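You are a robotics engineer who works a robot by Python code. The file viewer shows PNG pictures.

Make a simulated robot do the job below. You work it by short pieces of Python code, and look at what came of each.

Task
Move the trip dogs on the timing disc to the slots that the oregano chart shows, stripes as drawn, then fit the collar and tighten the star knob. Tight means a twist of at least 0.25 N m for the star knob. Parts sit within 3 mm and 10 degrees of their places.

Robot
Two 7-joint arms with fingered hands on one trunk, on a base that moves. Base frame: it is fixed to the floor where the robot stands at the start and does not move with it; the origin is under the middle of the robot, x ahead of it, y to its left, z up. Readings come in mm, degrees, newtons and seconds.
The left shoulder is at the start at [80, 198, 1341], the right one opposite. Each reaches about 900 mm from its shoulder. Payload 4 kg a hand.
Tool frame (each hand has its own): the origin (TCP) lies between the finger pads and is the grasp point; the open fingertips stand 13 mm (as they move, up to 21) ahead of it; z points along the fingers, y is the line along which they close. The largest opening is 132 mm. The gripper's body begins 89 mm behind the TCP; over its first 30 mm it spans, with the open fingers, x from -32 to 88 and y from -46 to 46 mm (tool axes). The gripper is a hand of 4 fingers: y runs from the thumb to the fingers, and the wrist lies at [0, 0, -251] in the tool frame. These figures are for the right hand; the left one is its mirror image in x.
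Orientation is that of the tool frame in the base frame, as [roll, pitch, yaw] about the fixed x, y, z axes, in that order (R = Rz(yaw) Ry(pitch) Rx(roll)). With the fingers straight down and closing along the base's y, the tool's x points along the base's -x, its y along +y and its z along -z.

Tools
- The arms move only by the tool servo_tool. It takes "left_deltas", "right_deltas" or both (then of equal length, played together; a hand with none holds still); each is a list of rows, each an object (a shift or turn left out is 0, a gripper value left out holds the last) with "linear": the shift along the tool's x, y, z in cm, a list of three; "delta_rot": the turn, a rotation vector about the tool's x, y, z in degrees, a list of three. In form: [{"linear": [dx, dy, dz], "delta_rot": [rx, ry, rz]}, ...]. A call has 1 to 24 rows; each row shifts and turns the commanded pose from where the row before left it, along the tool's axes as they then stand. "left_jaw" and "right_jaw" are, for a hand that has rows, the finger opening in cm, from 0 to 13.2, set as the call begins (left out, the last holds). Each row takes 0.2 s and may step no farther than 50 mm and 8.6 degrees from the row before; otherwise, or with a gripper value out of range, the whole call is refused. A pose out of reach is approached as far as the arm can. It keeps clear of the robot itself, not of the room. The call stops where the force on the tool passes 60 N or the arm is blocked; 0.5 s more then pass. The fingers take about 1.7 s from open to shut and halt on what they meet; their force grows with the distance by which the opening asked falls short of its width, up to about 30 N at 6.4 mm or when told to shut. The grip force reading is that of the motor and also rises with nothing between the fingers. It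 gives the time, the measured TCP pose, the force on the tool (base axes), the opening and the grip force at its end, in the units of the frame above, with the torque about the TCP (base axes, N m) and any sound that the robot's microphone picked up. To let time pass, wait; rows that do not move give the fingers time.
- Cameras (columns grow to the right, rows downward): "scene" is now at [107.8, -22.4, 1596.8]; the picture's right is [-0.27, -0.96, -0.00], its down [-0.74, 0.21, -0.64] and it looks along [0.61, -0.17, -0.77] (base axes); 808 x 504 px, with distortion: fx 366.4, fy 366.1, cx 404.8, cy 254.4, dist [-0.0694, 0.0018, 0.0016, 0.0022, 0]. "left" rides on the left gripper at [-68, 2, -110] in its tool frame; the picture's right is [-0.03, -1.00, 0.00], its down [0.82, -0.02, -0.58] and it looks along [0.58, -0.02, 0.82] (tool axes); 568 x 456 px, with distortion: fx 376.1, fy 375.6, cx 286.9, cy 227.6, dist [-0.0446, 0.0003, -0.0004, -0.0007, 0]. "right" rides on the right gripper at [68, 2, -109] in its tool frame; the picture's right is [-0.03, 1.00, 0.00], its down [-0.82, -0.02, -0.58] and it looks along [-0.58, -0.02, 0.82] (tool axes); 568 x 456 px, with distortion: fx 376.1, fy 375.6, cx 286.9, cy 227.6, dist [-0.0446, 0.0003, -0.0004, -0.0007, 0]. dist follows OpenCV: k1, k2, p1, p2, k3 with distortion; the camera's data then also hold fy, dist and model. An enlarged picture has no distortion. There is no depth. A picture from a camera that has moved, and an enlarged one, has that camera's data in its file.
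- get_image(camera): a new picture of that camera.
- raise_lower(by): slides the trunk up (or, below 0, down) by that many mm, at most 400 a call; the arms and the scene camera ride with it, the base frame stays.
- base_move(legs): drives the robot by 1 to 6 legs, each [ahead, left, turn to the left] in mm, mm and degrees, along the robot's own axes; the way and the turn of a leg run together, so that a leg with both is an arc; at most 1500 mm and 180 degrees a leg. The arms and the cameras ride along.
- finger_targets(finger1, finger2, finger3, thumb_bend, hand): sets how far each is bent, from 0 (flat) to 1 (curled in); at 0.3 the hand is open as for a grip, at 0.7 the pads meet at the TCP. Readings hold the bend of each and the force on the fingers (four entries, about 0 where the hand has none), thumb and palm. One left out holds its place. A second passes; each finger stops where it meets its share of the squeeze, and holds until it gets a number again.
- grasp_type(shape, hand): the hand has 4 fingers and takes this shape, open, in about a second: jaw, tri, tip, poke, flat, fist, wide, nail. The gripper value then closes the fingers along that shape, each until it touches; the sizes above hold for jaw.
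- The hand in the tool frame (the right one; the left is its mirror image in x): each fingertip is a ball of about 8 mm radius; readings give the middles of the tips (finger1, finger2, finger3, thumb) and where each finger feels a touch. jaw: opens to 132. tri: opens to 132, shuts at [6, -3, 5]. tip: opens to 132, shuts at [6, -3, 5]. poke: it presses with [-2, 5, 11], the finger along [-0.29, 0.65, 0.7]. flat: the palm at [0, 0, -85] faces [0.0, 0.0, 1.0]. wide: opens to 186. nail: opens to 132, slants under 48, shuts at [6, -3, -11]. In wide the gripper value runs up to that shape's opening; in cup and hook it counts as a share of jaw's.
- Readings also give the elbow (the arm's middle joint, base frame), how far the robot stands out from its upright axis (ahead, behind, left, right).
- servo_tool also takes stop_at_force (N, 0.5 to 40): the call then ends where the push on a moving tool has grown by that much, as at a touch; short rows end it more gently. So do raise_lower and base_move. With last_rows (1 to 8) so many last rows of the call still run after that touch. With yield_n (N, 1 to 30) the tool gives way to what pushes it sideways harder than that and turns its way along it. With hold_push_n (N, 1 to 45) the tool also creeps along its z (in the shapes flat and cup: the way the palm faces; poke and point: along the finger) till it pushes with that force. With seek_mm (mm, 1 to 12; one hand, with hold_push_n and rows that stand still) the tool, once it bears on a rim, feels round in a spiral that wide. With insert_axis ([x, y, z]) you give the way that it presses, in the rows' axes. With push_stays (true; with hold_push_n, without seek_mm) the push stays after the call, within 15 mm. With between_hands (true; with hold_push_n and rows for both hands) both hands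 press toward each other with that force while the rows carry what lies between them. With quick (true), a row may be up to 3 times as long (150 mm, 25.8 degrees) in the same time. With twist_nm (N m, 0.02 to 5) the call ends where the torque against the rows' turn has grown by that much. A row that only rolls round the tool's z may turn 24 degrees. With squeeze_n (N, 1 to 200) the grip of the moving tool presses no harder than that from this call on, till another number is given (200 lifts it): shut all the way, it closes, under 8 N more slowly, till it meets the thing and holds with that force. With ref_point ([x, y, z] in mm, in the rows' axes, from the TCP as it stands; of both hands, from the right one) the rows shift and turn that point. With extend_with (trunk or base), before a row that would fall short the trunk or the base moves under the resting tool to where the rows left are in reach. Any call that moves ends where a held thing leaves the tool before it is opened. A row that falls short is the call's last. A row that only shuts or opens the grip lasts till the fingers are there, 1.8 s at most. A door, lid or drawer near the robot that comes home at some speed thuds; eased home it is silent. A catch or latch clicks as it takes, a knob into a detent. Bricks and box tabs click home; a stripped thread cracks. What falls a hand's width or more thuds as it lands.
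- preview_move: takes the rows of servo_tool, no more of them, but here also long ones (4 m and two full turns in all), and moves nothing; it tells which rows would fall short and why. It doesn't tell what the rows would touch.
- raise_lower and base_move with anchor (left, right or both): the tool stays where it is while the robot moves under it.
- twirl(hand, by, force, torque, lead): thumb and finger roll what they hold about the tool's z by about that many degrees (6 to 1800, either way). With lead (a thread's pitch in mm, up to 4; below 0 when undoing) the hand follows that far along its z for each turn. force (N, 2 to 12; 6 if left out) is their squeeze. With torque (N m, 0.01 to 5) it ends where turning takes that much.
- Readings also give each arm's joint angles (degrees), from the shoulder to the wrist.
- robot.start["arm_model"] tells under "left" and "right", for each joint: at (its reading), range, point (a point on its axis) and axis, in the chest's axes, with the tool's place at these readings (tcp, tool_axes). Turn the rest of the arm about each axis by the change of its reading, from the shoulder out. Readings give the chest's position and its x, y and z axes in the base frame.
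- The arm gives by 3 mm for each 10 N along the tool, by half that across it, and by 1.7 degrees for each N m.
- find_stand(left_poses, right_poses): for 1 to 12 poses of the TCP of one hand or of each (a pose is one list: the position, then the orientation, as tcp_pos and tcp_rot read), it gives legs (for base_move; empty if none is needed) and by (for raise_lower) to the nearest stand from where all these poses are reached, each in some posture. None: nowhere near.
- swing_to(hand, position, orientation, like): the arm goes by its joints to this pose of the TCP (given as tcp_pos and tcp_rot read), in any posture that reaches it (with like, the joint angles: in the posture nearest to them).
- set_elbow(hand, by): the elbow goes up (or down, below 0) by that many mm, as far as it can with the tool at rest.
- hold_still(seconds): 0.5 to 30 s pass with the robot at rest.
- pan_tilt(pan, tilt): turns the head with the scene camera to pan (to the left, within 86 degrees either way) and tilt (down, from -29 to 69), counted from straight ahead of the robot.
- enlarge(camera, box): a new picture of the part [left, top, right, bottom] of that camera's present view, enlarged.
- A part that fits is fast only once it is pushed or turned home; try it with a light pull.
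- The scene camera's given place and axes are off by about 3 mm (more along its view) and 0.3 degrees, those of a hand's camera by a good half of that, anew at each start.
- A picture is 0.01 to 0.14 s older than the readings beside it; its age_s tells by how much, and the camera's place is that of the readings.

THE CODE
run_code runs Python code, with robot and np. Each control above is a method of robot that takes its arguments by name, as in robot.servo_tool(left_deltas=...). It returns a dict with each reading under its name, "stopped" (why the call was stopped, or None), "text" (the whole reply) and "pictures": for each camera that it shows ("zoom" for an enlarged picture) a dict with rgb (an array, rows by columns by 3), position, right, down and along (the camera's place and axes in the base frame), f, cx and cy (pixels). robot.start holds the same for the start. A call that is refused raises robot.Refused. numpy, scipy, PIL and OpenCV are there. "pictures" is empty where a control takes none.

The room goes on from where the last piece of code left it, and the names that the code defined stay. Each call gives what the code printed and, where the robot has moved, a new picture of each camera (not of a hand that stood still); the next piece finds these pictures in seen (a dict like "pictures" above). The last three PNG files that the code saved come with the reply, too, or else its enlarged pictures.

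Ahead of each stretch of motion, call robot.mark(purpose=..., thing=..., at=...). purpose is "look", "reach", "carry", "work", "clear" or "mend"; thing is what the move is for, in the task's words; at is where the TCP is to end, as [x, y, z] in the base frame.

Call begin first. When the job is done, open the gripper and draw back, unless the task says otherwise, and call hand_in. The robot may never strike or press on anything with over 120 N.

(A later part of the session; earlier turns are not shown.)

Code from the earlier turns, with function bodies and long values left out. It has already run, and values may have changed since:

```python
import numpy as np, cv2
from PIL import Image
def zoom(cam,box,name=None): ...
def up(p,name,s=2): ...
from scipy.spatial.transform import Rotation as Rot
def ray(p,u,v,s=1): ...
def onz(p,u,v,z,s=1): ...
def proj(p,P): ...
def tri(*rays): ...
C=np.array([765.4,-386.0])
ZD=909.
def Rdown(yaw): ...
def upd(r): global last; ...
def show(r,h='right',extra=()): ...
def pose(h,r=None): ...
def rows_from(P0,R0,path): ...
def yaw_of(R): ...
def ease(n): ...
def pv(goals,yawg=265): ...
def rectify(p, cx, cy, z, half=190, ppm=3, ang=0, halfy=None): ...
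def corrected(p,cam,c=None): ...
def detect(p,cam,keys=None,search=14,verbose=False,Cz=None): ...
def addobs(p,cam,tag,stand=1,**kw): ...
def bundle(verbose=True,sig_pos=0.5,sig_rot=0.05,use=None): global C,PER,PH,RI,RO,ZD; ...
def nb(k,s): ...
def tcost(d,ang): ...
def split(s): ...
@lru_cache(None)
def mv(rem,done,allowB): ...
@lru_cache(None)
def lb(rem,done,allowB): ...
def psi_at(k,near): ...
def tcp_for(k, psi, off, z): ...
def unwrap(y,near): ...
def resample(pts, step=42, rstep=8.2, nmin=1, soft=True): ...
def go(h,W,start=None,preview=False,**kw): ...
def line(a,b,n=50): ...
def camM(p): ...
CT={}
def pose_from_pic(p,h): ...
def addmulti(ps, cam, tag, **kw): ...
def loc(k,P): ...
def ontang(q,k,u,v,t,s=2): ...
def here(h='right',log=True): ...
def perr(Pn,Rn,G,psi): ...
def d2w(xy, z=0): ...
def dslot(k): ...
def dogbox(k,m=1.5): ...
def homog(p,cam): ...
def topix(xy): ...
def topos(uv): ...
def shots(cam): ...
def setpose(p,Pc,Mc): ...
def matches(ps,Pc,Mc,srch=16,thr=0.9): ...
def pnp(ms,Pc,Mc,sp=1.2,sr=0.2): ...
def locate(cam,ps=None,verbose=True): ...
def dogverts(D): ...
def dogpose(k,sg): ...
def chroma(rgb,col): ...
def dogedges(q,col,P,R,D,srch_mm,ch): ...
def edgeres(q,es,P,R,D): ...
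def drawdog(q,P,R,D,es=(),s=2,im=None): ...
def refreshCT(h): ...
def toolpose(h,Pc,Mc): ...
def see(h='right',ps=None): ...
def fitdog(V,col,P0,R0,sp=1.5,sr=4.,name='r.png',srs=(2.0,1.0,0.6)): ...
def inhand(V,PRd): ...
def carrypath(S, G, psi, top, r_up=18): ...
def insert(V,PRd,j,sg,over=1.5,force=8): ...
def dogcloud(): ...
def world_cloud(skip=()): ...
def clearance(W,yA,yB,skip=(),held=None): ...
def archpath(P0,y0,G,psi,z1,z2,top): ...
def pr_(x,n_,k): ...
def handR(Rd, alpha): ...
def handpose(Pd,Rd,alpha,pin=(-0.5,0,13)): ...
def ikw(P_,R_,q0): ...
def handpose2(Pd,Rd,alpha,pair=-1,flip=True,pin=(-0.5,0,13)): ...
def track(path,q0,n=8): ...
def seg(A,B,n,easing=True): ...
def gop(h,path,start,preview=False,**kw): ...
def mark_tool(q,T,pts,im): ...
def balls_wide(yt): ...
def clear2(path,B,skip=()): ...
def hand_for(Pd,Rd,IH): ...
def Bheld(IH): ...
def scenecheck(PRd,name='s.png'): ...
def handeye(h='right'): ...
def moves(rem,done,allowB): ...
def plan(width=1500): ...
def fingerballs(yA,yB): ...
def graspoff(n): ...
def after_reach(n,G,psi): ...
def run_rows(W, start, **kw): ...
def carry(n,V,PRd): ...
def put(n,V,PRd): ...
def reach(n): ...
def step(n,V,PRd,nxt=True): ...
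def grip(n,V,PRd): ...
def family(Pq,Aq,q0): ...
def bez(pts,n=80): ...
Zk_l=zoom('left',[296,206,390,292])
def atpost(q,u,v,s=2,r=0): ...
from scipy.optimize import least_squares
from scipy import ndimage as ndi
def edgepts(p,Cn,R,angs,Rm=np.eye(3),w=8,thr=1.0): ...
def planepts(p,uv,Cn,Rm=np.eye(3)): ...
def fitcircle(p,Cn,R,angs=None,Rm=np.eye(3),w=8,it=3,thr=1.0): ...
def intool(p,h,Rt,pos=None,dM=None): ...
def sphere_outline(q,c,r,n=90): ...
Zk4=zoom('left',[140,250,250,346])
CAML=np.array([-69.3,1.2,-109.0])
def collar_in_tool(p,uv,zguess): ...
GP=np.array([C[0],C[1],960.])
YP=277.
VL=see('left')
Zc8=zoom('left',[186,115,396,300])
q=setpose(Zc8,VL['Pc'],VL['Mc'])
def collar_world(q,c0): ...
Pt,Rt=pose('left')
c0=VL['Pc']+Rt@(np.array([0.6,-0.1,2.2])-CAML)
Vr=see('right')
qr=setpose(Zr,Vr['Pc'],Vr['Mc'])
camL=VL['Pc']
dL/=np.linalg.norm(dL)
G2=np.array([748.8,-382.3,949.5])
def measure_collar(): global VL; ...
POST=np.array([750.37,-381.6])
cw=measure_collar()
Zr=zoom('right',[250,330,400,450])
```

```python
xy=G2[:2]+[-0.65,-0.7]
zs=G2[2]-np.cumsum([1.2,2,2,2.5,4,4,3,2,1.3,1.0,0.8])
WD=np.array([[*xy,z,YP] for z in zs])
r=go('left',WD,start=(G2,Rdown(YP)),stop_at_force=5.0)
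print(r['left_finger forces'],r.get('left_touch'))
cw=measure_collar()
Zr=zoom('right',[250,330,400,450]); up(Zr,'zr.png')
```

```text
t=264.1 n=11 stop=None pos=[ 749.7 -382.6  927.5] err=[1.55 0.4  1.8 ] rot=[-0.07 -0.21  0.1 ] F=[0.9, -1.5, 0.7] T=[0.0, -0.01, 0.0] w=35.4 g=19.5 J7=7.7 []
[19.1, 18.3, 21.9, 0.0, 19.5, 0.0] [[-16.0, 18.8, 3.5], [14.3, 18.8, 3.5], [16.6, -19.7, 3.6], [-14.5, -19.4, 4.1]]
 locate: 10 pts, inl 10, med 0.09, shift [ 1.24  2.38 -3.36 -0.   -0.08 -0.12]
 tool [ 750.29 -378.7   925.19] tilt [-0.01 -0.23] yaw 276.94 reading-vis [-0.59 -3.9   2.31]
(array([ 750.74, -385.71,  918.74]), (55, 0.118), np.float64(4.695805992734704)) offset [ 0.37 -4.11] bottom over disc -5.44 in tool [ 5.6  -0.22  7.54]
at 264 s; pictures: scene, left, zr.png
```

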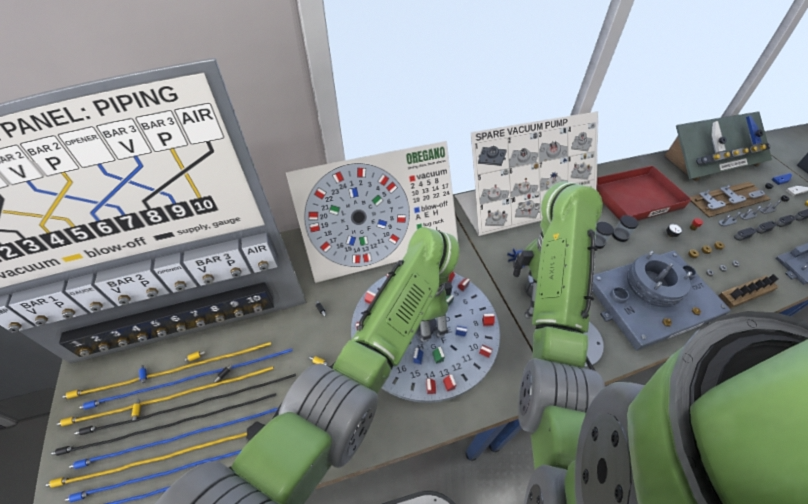

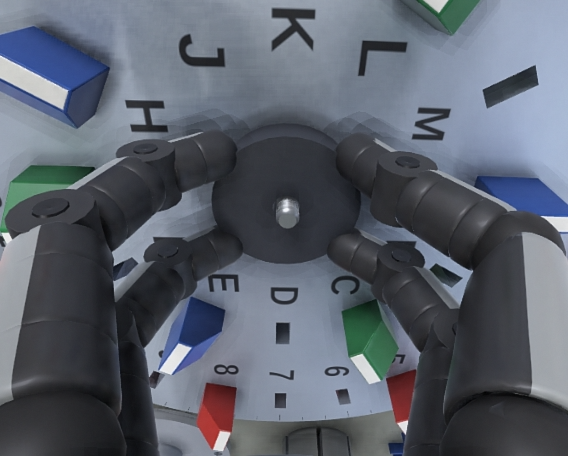

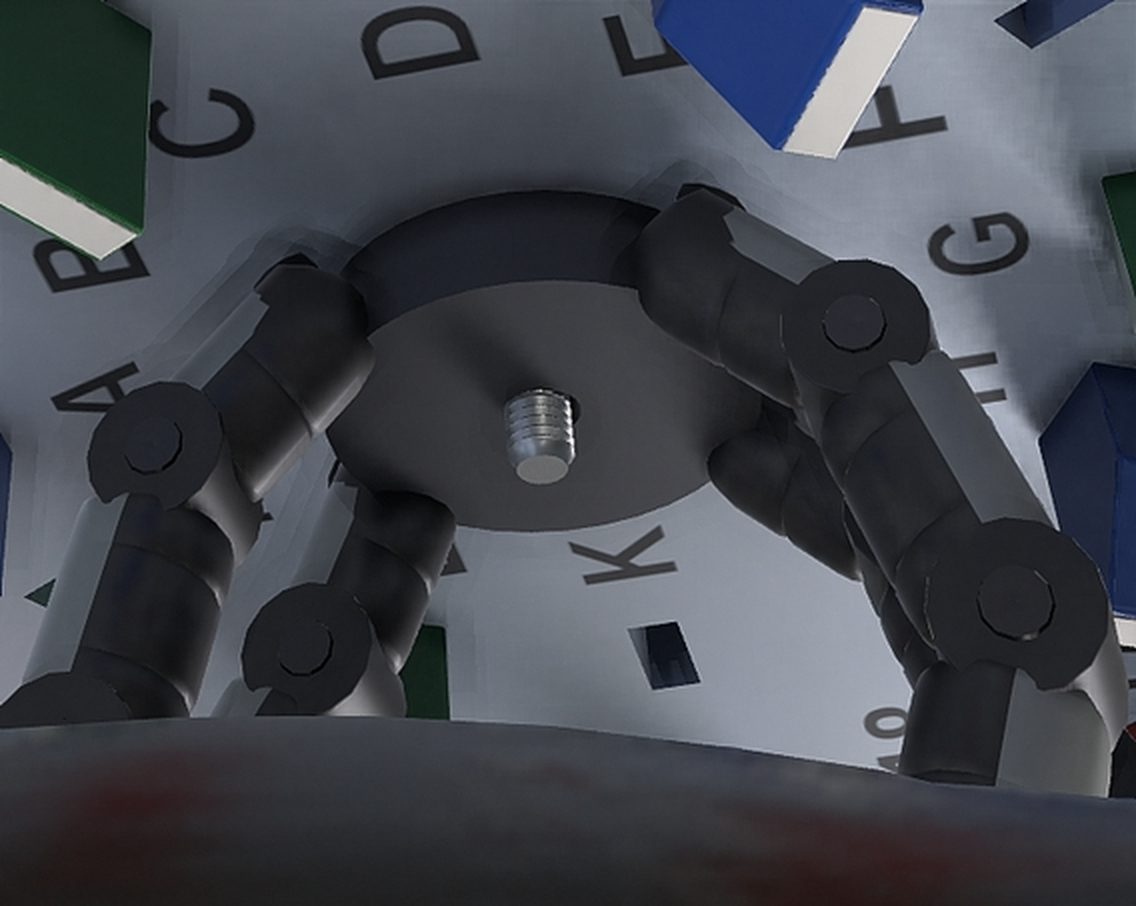

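```python
curL=dict(P=WD[-1][:3].copy(),psi=YP)
CAML=np.array([-69.8,1.3,-109.0])
def fixcam(p,yaw,Pt=None):
    R=Rdown(yaw); pos=np.array(p['position'])+R@(CAML-CT['left'][0]) if Pt is None else np.array(Pt)+R@CAML
    return setpose(p,pos,camM(p))
qa=fixcam(Zk_l,269.7,[548.7,115.2,985.5]); qb=fixcam(Zk4,365.2,[528.6,41.0,884.0])
# silhouette points (2x pixels)
sa=[(455,182),(405,195),(372,225),(325,300),(255,365),(239,405),(246,470),(262,515),(320,590),(355,657),(415,686),(520,681),(620,689),(695,667),(760,592),(835,525),(857,480),(848,410),(820,358),(785,305),(755,220),(715,192),(570,194)]
sb=[(585,78),(700,115),(815,194),(900,222),(975,280),(996,325),(985,440),(979,560),(962,665),(935,711),(885,740),(745,770),(640,810),(570,819),(510,802),(400,745),(300,712),(205,660),(168,610),(162,560),(166,500)]
from scipy.spatial import ConvexHull
def knobpts(x):
    cx,cy,zt,phi,a,b,th,rr=x
    t=np.radians(np.arange(0,360,2.)); rad=a+b*np.cos(6*(t-np.radians(phi))); rings=[]
    for dz,dr in [(0,rr),(rr*0.134,rr*0.5),(rr*0.5,rr*0.134),(rr,0),(th*0.35,0),(th*0.5,0),(th*0.65,0),(th*0.8,0),(th*0.9,0),(th,0)]:
        rings.append(np.c_[cx+(rad-dr)*np.cos(t),cy+(rad-dr)*np.sin(t),np.full(len(t),zt-dz)])
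    return rings
def silres(q,pts,x,s=2):
    P=(np.array(pts,float)+.5)/s-.5; out=np.full(len(P),-1e9)
    for ring in knobpts(x):
        uv=proj(q,ring).astype(np.float32)
        out=np.maximum(out,[cv2.pointPolygonTest(uv.reshape(-1,1,2),(float(u),float(v)),True) for u,v in P])
    return out*np.linalg.norm(np.array(q['position'])-x[:3])/q['f']
s=least_squares(lambda x:np.r_[silres(qa,sa,x),silres(qb,sb,x),(x[7]-2)*0.1],[594,6,872,0,21.5,1.5,12,2],diff_step=None,x_scale=1,loss='soft_l1',f_scale=0.2,jac=lambda x:np.array([(np.r_[silres(qa,sa,x+e),silres(qb,sb,x+e),((x+e)[7]-2)*0.1]-np.r_[silres(qa,sa,x-e),silres(qb,sb,x-e),((x-e)[7]-2)*0.1])/0.1 for e in np.eye(8)*0.05]).T)
KN=s.x; print(KN, np.abs(s.fun).max(), np.median(np.abs(s.fun)))
```

```text
[594.12   5.34 874.1   -0.79  20.98   1.41  10.13   2.95] 0.27404552890000705 0.09463766465153726
at 264 s; pictures: none, as the robot has not moved
```

```python
Pc0=curL['P'].copy()
YK=389.2
GK=np.array([KN[0]-0.3,KN[1],905.])
P1=Pc0+[0,0,24]
pts=line([*Pc0,YP],[*P1,YP],10)+bez([[*P1,YP],[*(P1+[0,0,50]),YP+2],[735,-340,1005,YP+12],[660,-170,1000,335],[GK[0]+2,GK[1]-8,985,YK-6],[GK[0],GK[1],945,YK],[*GK,YK]],120)
WK=resample(pts,step=42)
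WK=np.vstack([[*Pc0,YP],WK])
print(WK.round(0)); pv=go('left',WK,start=(Pc0,Rdown(YP)),preview=True); print(pv)
if pv.startswith('every row'):
    robot.mark(purpose='clear',thing='collar',at=[float(Pc0[0]),float(Pc0[1]),float(WK[2][2])])
    r=go('left',WK[:3],start=(Pc0,Rdown(YP)),jaw=5.4)
    print(r['left_finger forces'])
    if r['stopped'] is None:
        robot.mark(purpose='reach',thing='star knob',at=[float(GK[0]),float(GK[1]),873.])
        r=go('left',WK[3:],start=(WK[2][:3],Rdown(WK[2][3])))
        curL=dict(P=GK.copy(),psi=YK)
        print(r['left_joint angles'],r['left_elbow'])
```

```text
[[ 748. -383.  926.  277.]
 [ 748. -383.  949.  277.]
 [ 742. -365.  981.  283.]
 [ 730. -336.  990.  291.]
 [ 718. -306.  994.  299.]
 [ 706. -276.  995.  307.]
 [ 694. -247.  995.  315.]
 [ 682. -218.  994.  323.]
 [ 671. -189.  991.  331.]
 [ 659. -160.  989.  339.]
 [ 647. -131.  985.  348.]
 [ 636. -103.  980.  356.]
 [ 625.  -75.  974.  364.]
 [ 614.  -48.  965.  372.]
 [ 604.  -22.  953.  380.]
 [ 595.    2.  927.  388.]
 [ 594.    5.  905.  389.]]
every row is in reach
left fingertips at the last pose, as now bent (base frame): [[590.0, -23.0, 902.0], [622.0, -5.0, 902.0], [599.0, 36.0, 902.0], [567.0, 17.0, 902.0]]
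t=266.0 n=3 stop=None pos=[ 742.6 -364.4  984.7] err=[0.96 0.89 3.53] rot=[-0.35 -0.28 -0.18] F=[-0.5, 1.1, 0.5] T=[-0.01, 0.04, 0.02] w=54.0 g=0.1 J7=2.8 []
[0.1, 0.0, 0.0, 0.0, 0.0, 0.1]
t=269.9 n=14 stop=None pos=[594.9   6.6 906.2] err=[1.08 1.26 1.2 ] rot=[-0.14  0.04  0.1 ] F=[-0.8, 0.9, 0.5] T=[-0.02, 0.0, 0.02] w=53.9 g=0.0 J7=59.7 []
[4.4, -25.7, 32.6, 99.4, 129.9, 134.9, 59.7] [294.0, -44.5, 1106.5]
at 270 s; pictures: scene, left
```

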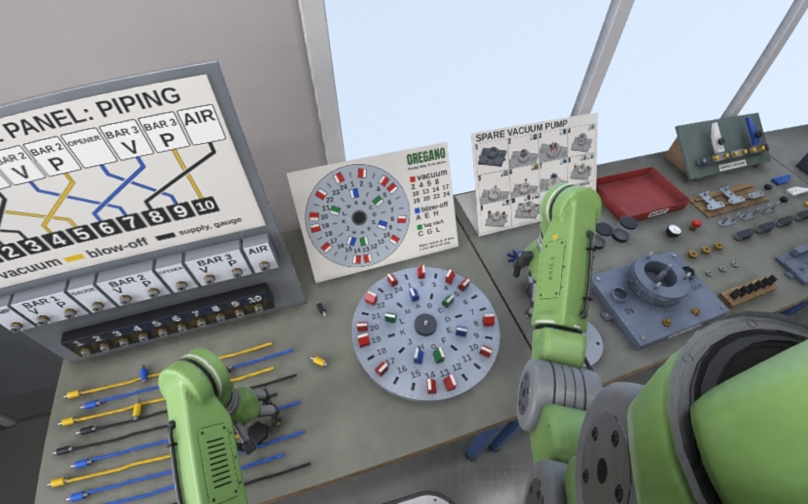

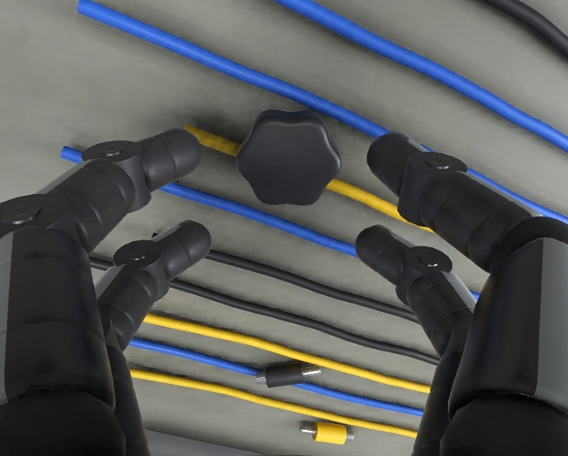

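```python
KS=KN[4:].copy()
def knob_rings(x):
    # x: cx,cy,ztop,phi,(tiltx,tilty); z up
    rings=knobpts(np.r_[0,0,0,x[3],KS])
    Rk=Rot.from_rotvec([x[4],x[5],0],degrees=True).as_matrix() if len(x)>4 else np.eye(3)
    return [r_@Rk.T+x[:3] for r_ in rings]
def knob_outline(q,x,ss=4):
    H,W_=q['rgb'].shape[:2]; m=np.zeros((H*ss,W_*ss),np.uint8)
    for ring in knob_rings(x): cv2.fillPoly(m,[np.round(((proj(q,ring)+.5)*ss-.5)*16).astype(np.int32)],255,shift=4)
    cs,_=cv2.findContours(m,cv2.RETR_EXTERNAL,cv2.CHAIN_APPROX_NONE); c=max(cs,key=len)[:,0].astype(float)
    return (c+.5)/ss-.5
def knob_sd(q,P,x):
    out=np.full(len(P),-1e9)
    for ring in knob_rings(x):
        uv=proj(q,ring).astype(np.float32).reshape(-1,1,2)
        out=np.maximum(out,[cv2.pointPolygonTest(uv,(float(u),float(v)),True) for u,v in P])
    return out*np.linalg.norm(np.array(q['position'])-x[:3])/q['f']
def knob_edges(q,x,w,thr=1.0,n=110,mask=None):
    im=ndi.gaussian_filter(q['rgb'].astype(float),(0.8,0.8,0)); c=knob_outline(q,x); idx=np.linspace(0,len(c),n,endpoint=False).astype(int)
    s=np.arange(-w,w+.01,0.25); out=[]; H,W_=im.shape[:2]
    for i in idx:
        t=c[(i+12)%len(c)]-c[i-12]; t/=np.linalg.norm(t); nn=np.array([t[1],-t[0]])
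        if not(4<c[i][0]<W_-5 and 4<c[i][1]<H-5) or (mask and not mask(*c[i])): continue
        prof=0
        for k in (-1.5,0,1.5):
            xy=c[i]+s[:,None]*nn+k*t
            prof=prof+np.stack([ndi.map_coordinates(im[...,ch],[xy[:,1],xy[:,0]],order=1,mode='nearest') for ch in range(3)],1)/3
        g=np.linalg.norm(np.gradient(prof,0.25,axis=0),axis=1); j=g.argmax()
        if g[j]>thr and 1<j<len(s)-2: out.append(c[i]+s[j]*nn)
    return np.array(out)
def fitknob(qs,x0,ws=(16,7,4),masks=None,name=None,thr=1.0):
    x=np.array(x0,float); masks=masks or [None]*len(qs)
    for w in ws:
        E=[knob_edges(q,x,w,thr,mask=m) for q,m in zip(qs,masks)]
        f=lambda y:np.concatenate([knob_sd(q,P,y) for q,P in zip(qs,E)])
        s=least_squares(f,x,loss='cauchy',f_scale=0.25 if w>8 else 0.12,jac=lambda y:np.array([(f(y+e)-f(y-e))/0.1 for e in np.eye(len(y))*0.05]).T,max_nfev=15); x=s.x
    if name:
        ims=[]
        for q,P in zip(qs,E):
            im=q['rgb'].copy(); im=np.clip(im.astype(float)*1.4,0,255).astype(np.uint8)
            for u,v in knob_outline(q,x)[::24]: cv2.circle(im,(int(round(u)),int(round(v))),1,(255,255,0),-1)
            ims.append(im)
        Image.fromarray(np.hstack(ims)).save(name)
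    return x,len(s.fun),round(float(np.median(np.abs(s.fun))),3)
def leftcam(Z):
    Pt,Rt=pose('left'); return setpose(Z,Pt+Rt@CAML,camM(Z))
Zk5=zoom('left',[218,98,358,216]); q=leftcam(Zk5); Pt,Rt=pose('left')
x,n,m=fitknob([q],KN[:4],name='k.png'); print(x,n,m,'in tool',Rt.T@(x[:3]-Pt),'lobe vs closing axis',(x[3]-(yaw_of(Rt)-90)+30)%60-30)
Zr=zoom('right',[274,342,370,420]); up(Zr,'zr.png')
```

```text
[593.86   7.1  873.37  -0.68] 106 0.033 in tool [-0.61 -1.   32.82] lobe vs closing axis 0.01847562777598455
at 270 s; pictures: k.png, zr.png
```

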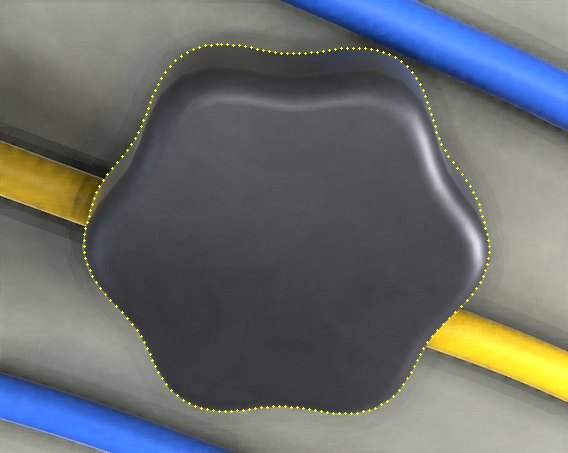

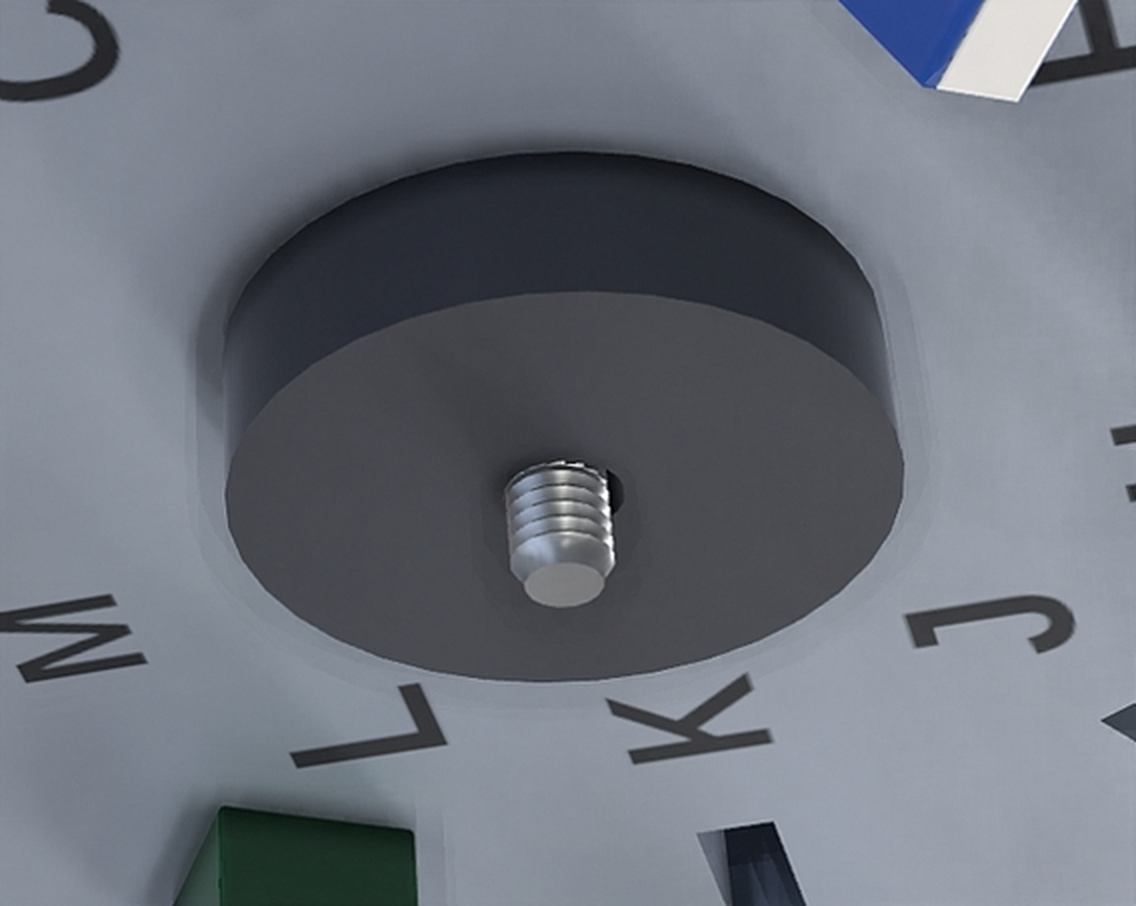

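```python
GK2=np.array([593.5,6.5,871.0])
WD=np.array([[*(GK+(GK2-GK)*u),YK] for u in (0.3,0.65,0.88,1.0)]); WD[1:,:2]=GK2[:2]
r=go('left',WD,start=(GK,Rdown(YK)))
curL=dict(P=GK2.copy(),psi=YK)
print(r['left_finger forces'])
Zk6=zoom('left',[200,135,380,285]); q=leftcam(Zk6); Pt,Rt=pose('left')
x,n,m=fitknob([q],x,name='k.png'); print(x,n,m,'in tool',Rt.T@(x[:3]-Pt),'lobe vs closing axis',(x[3]-(yaw_of(Rt)-90)+30)%60-30)
```

```text
t=271.1 n=4 stop=None pos=[595.9   8.7 871.9] err=[2.4 2.2 0.9] rot=[-0.14  0.04  0.1 ] F=[0.4, 1.1, -0.2] T=[0.0, -0.01, -0.03] w=53.9 g=0.0 J7=64.0 []
[0.0, 0.0, 0.0, 0.0, 0.0, 0.1]
[595.15   8.01 873.98  -0.73] 103 0.049 in tool [-1.    0.24 -2.08] lobe vs closing axis -0.02604996963486883
at 271 s; pictures: scene, left, k.png
```

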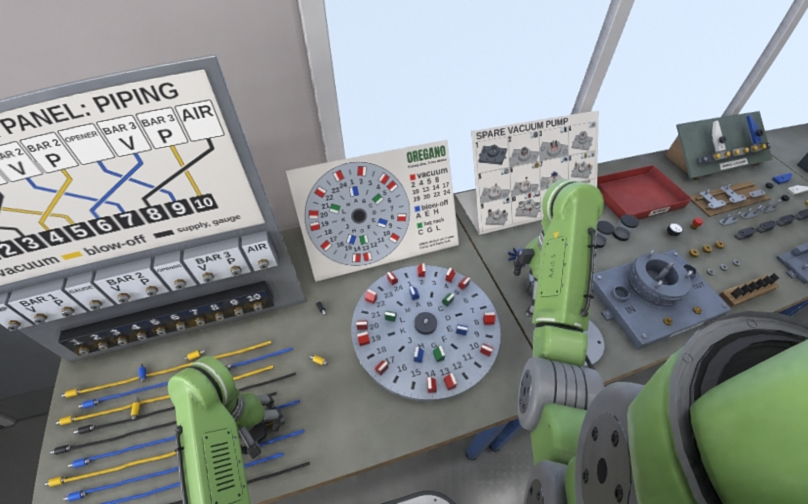

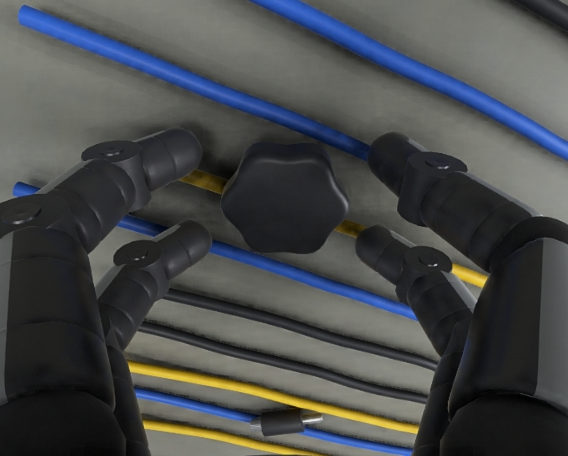

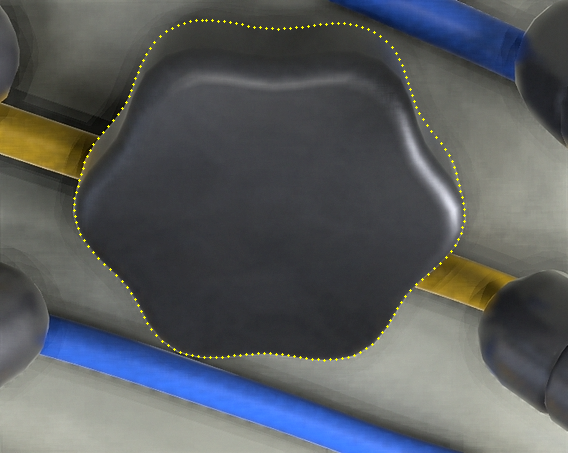

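```python
d=np.array([-0.8,0.2,0])
r=upd(robot.servo_tool(left_deltas=[{'linear':(d/10).tolist()}]+[{} for _ in range(5)],left_jaw=0,squeeze_n=15))
curL['P']=curL['P']+Rdown(YK)@d
show(r,'left',('finger forces','touch','fingertips'))
def knob_in_hand(x0=None,tilt=False,name='k.png'):
    Z=zoom('left',[200,135,380,285]); q=leftcam(Z); Pt,Rt=pose('left')
    x0=np.r_[Pt+Rt@(np.array([0,0,-2.]) if x0 is None else x0),yaw_of(Rt)-90]
    if tilt: x0=np.r_[x0,0,0]
    x,n,m=fitknob([q],x0,name=name,ws=(12,6,4)); kt=Rt.T@(x[:3]-Pt)
    print('knob in tool',kt,'lobe vs closing axis',round((x[3]-(yaw_of(Rt)-90)+30)%60-30,2),x[4:],n,m)
    return kt,x
kt,x=knob_in_hand()
```

```text
t 273.3 stop None left [595.6, 8.7, 871.8] [179.8, 0.1, 29.3] F [-0.4, -0.7, 0.5] T [-0.02, 0.0, -0.01] w 15.0 g 9.7
    finger forces [7.1, 9.5, 6.9, 0.0, 9.0, 0.0]
    touch [[-15.4, 8.5, 1.9], [16.3, 9.2, 2.5], [17.9, -11.3, 3.4], [-17.4, -8.7, 2.9]]
    fingertips [[-17.9, 9.3, 2.7], [17.8, 10.0, 3.3], [18.1, -12.3, 2.3], [-19.0, -10.1, 3.2]]
knob in tool [ 0.18 -0.71 -4.21] lobe vs closing axis -2.51 [] 71 0.146
at 273 s; pictures: scene, left, k.png
```

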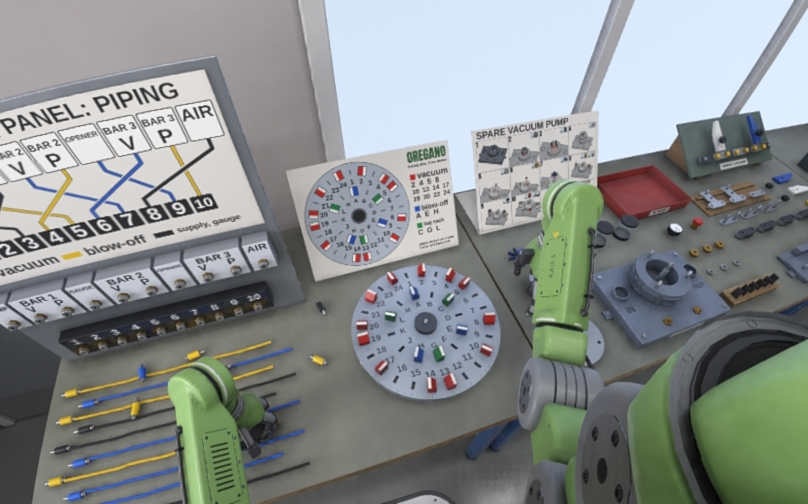

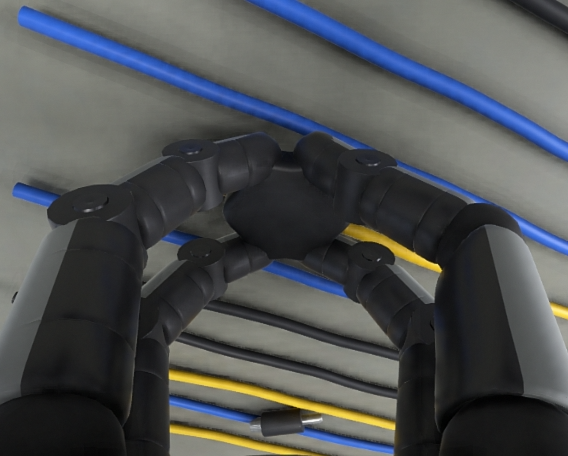

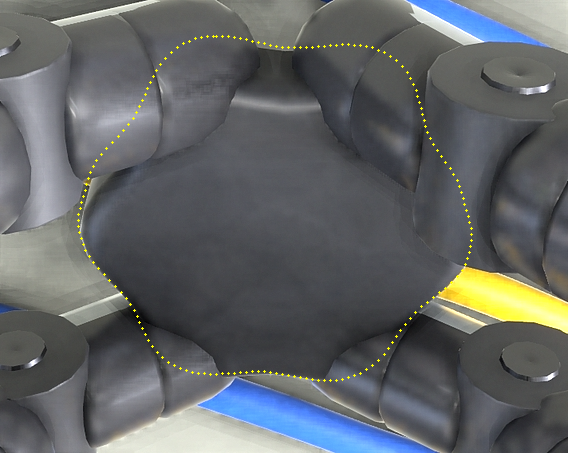

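```python
Za=zoom('left',[205,115,375,285]); up(Za,'za.png')
Zs=zoom('scene',[215,390,305,470]); up(Zs,'zs.png')
print(r['text'])
```

```text
t: 273.3
left_tcp_pos: [595.6, 8.7, 871.8]
left_tcp_rot: [179.8, 0.1, 29.3]
left_force: [-0.4, -0.7, 0.5]
left_mean force: [0.07, 0.15, 0.55]
left_ft_torque: [-0.02, 0.0, -0.01]
left_width: 15.0
left_grasp_force: 9.7
left_shape: jaw
left_bend: [0.7, 0.7, 0.69, 0.67]
left_finger forces: [7.1, 9.5, 6.9, 0.0, 9.0, 0.0]
left_fingertips: [[-17.9, 9.3, 2.7], [17.8, 10.0, 3.3], [18.1, -12.3, 2.3], [-19.0, -10.1, 3.2]]
left_touch: [[-15.4, 8.5, 1.9], [16.3, 9.2, 2.5], [17.9, -11.3, 3.4], [-17.4, -8.7, 2.9]]
left_joint angles: [4.7, -23.3, 26.7, 98.7, 134.6, 127.8, 64.1]
left_elbow: [292.2, -42.0, 1094.3]
right_tcp_pos: [742.3, -613.7, 1001.4]
right_tcp_rot: [179.8, -0.1, -98.1]
right_force: [-0.5, 0.1, 0.1]
right_mean force: [-0.03, 0.03, -0.17]
right_ft_torque: [-0.02, 0.0, -0.01]
right_width: 88.8
right_grasp_force: 0.1
right_shape: tip
right_bend: [0.43, 0.43, 0.43, 0.43]
right_finger forces: [0.1, 0.0, 0.1, 0.0, 0.0, 0.1]
right_fingertips: [[18.2, 52.9, 5.1], [-17.7, 53.2, 6.4], [-17.5, -52.8, 5.0], [17.5, -52.8, 4.8]]
right_joint angles: [29.4, -4.1, 54.3, 62.8, 119.0, 148.9, -77.3]
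right_elbow: [472.8, -490.7, 1165.9]
left joints allow a turn about the tool's z of: [240.0, -110.0]
trunk travel left (down, up): [-823.0, 17.0]
robot x, y, heading: [250.2, -243.3, 5.1]
stands out: [538.0, 275.0, 282.0, 506.0]
chest position: [251.6, -244.7, 1414.1]
chest axes: [[0.9962, 0.0873, -0.0016], [-0.0873, 0.9962, 0.0005], [0.0016, -0.0004, 1.0]]
head pan, tilt: [-15.7, 50.4]
stops so far: 1
at 273 s; pictures: za.png, zs.png
```

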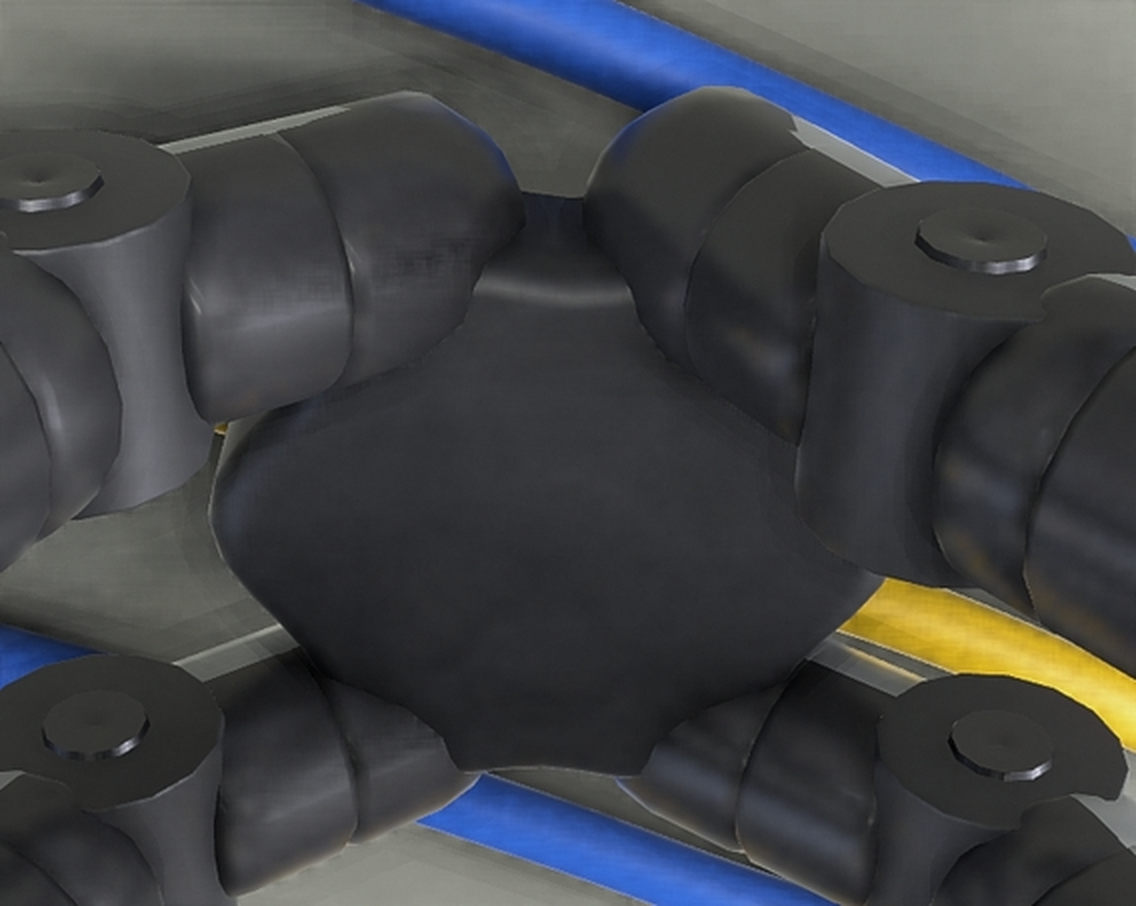

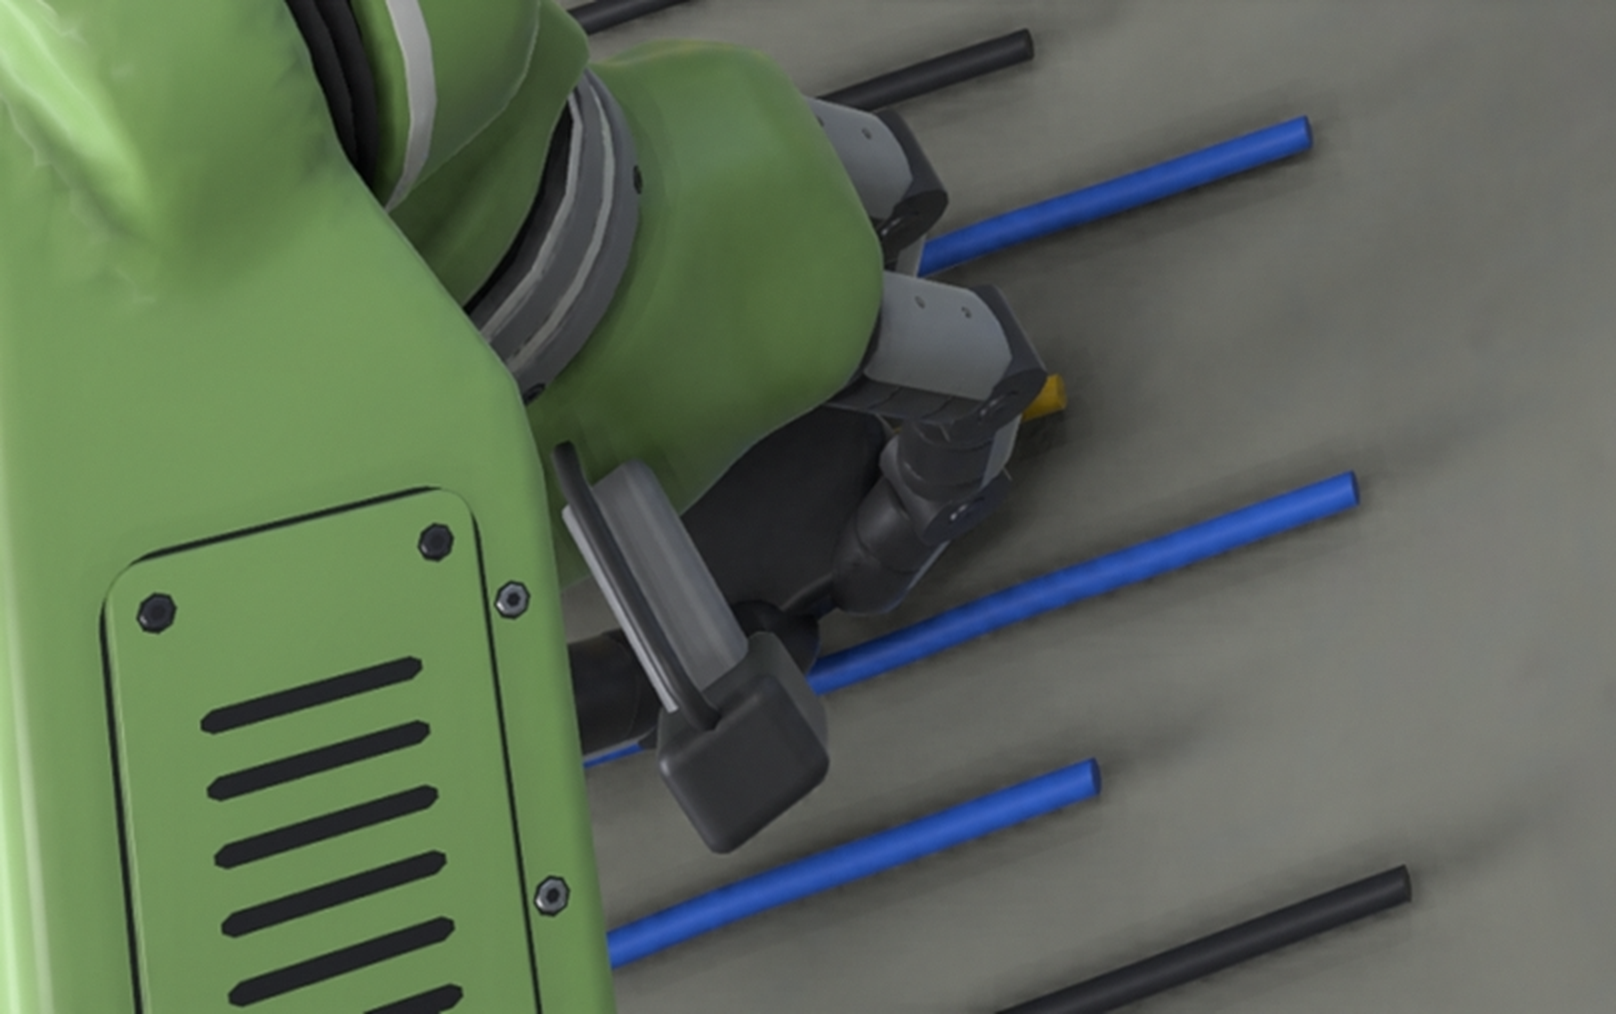

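```python
Pg=curL['P'].copy(); Pl=Pg+[0,0,26]
robot.mark(purpose='carry',thing='star knob',at=[float(C[0]),float(C[1]),955.])
r=go('left',np.array([[*(Pg+[0,0,dz]),YK] for dz in (5,14,26)]),start=(Pg,Rdown(YK)))
curL=dict(P=Pl.copy(),psi=YK)
print(r['left_finger forces'],r.get('left_touch'),r['left_fingertips'])
Za=zoom('left',[205,115,375,285]); up(Za,'za.png')
```

```text
t=274.3 n=3 stop=None pos=[593.6   7.2 898.9] err=[0.7  1.26 1.9 ] rot=[-0.17 -0.1   0.1 ] F=[0.6, 0.2, 0.7] T=[0.03, -0.01, 0.01] w=14.2 g=10.6 J7=59.6 []
[6.9, 10.0, 6.5, 0.0, 9.4, 0.1] [[-15.8, 7.8, 1.6], [15.9, 8.6, 3.2], [16.2, -10.8, 2.8], [-16.9, -8.4, 3.3]] [[-17.9, 9.3, 2.7], [18.6, 10.8, 2.3], [18.1, -12.3, 2.3], [-19.0, -10.1, 3.2]]
at 274 s; pictures: scene, left, za.png
```

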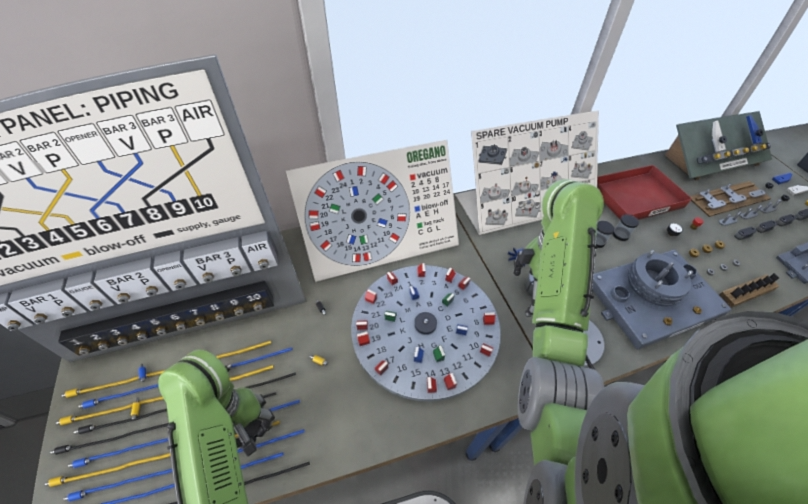

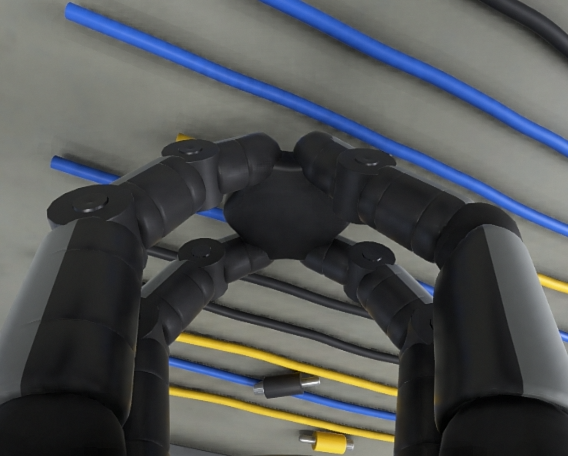

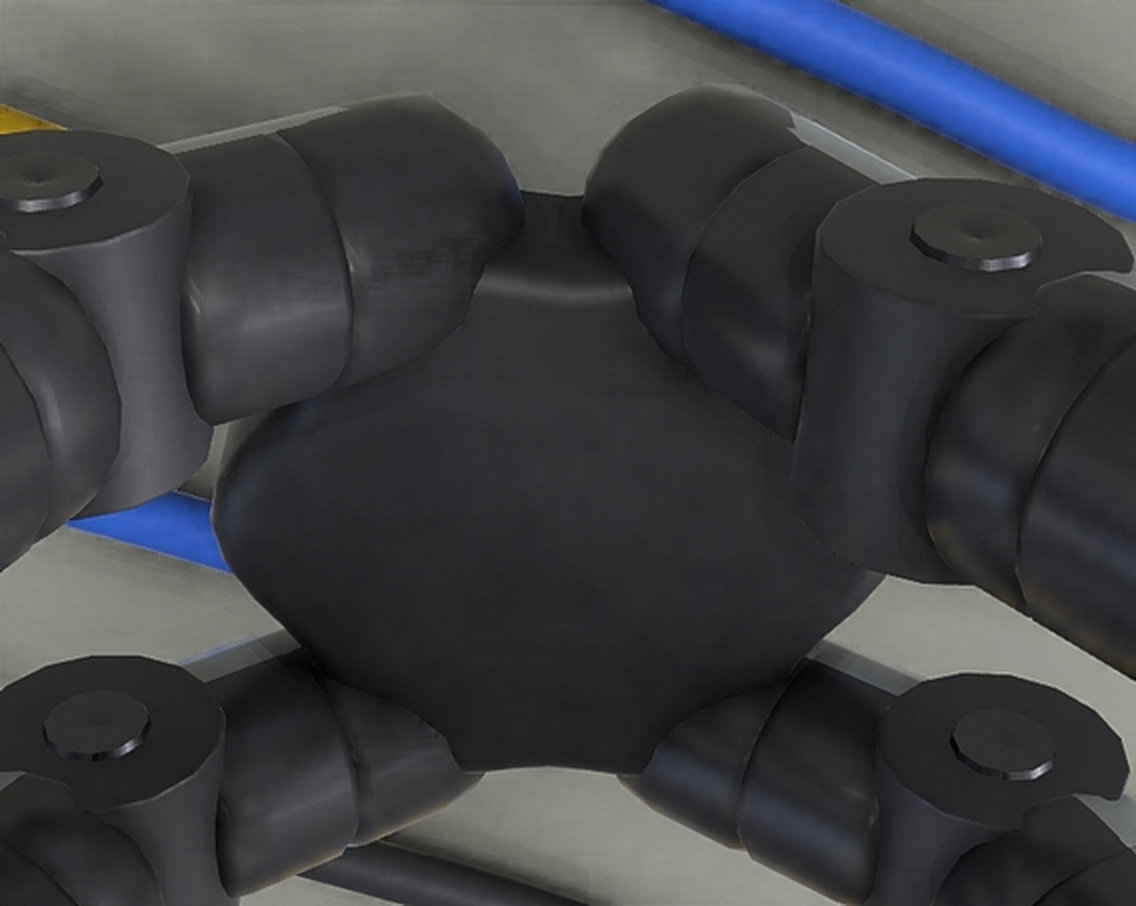

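```python
SP=np.array([(525,190),(555,194),(580,197),(226,430),(215,470),(211,515),(220,555),(245,590),(285,630),(480,772),(520,766),(560,766),(600,770),(635,773),(815,648),(850,610),(882,578)],float)
q=leftcam(Za); Pt,Rt=pose('left'); Pp=(SP+.5)/2-.5
f=lambda y:knob_sd(q,Pp,y)
s=least_squares(f,np.r_[Pt+Rt@[0,0,-4.],yaw_of(Rt)-90],jac=lambda y:np.array([(f(y+e)-f(y-e))/0.1 for e in np.eye(len(y))*0.05]).T)
kt=Rt.T@(s.x[:3]-Pt); print('knob in tool',kt,(s.x[3]-(yaw_of(Rt)-90)+30)%60-30,s.fun.round(2))
YS=435.
GS=np.array([748.3,-382.5,966.])
pts=bez([[*Pl,YK],[*(Pl+[0,0,70]),YK+2],[615,-60,1010,398],[680,-220,1010,415],[GS[0]-8,GS[1]+18,1016,YS-1],[GS[0],GS[1],1005,YS],[*GS,YS]],120)
WC=resample(pts,step=42)
print(WC.round(0)); pv=go('left',WC,start=(Pl,Rdown(YK)),preview=True); print(pv)
```

```text
knob in tool [ 0.46 -0.74 -3.68] 0.07260009236484422 [-0.06 -0.03  0.16 -0.09 -0.1   0.1   0.02  0.04 -0.03 -0.1   0.   -0.04  0.03  0.12 -0.21  0.16  0.02]
[[ 594.    3.  919.  390.]
 [ 602.  -18.  951.  393.]
 [ 614.  -50.  972.  397.]
 [ 627.  -86.  985.  401.]
 [ 642. -122.  993.  405.]
 [ 656. -159.  999.  409.]
 [ 671. -196. 1003.  413.]
 [ 686. -233. 1006.  418.]
 [ 701. -270. 1007.  422.]
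 [ 717. -307. 1006.  426.]
 [ 732. -344. 1002.  431.]
 [ 746. -377.  987.  434.]
 [ 748. -382.  966.  435.]]
every row is in reach
left fingertips at the last pose, as now bent (base frame): [[754.0, -402.0, 966.0], [764.0, -367.0, 966.0], [743.0, -361.0, 965.0], [735.0, -398.0, 965.0]]
at 274 s; pictures: scene
```

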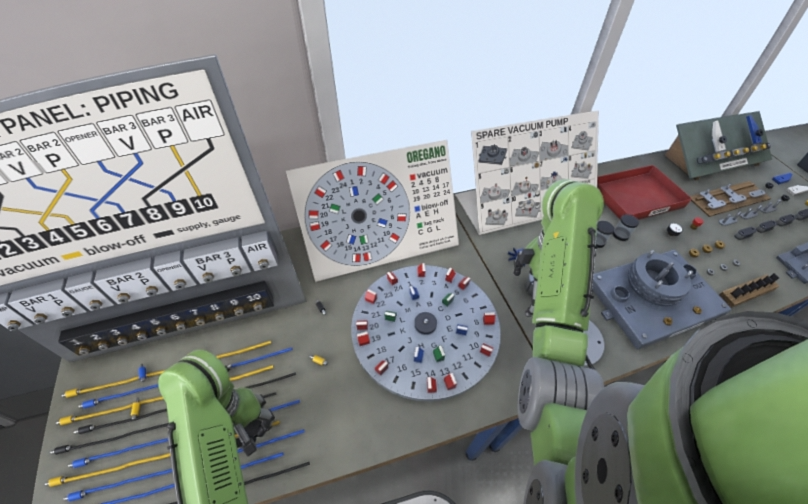

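```python
r=go('left',WC,start=(Pl,Rdown(YK)))
curL=dict(P=GS.copy(),psi=YS)
print(r['left_finger forces'],r['left_joint angles'],r.get("left joints allow a turn about the tool's z of"))
VL=see('left')
Za=zoom('left',[205,115,375,285]); up(Za,'za.png')
Zr=zoom('right',[250,330,400,450]); up(Zr,'zr.png')
```

```text
t=277.5 n=13 stop=None pos=[ 749.4 -382.2  968.7] err=[1.1 0.3 2.7] rot=[-0.24 -0.14  0.  ] F=[-0.1, 0.0, -0.1] T=[-0.03, -0.01, 0.0] w=12.3 g=14.5 J7=159.2 []
[13.8, 16.2, 11.6, 0.0, 13.7, 0.1] [-43.1, 35.2, 12.4, 53.1, 136.2, 125.0, 159.2] [340.0, -10.0]
 locate: 46 pts, inl 46, med 0.10, shift [-1.75 -0.52 -1.36 -0.04 -0.11  0.03]
 tool [ 747.37 -383.51  965.71] tilt [-0.35 -0.21] yaw 74.88 reading-vis [2.03 1.31 2.99]
at 278 s; pictures: scene, left, za.png, zr.png
```

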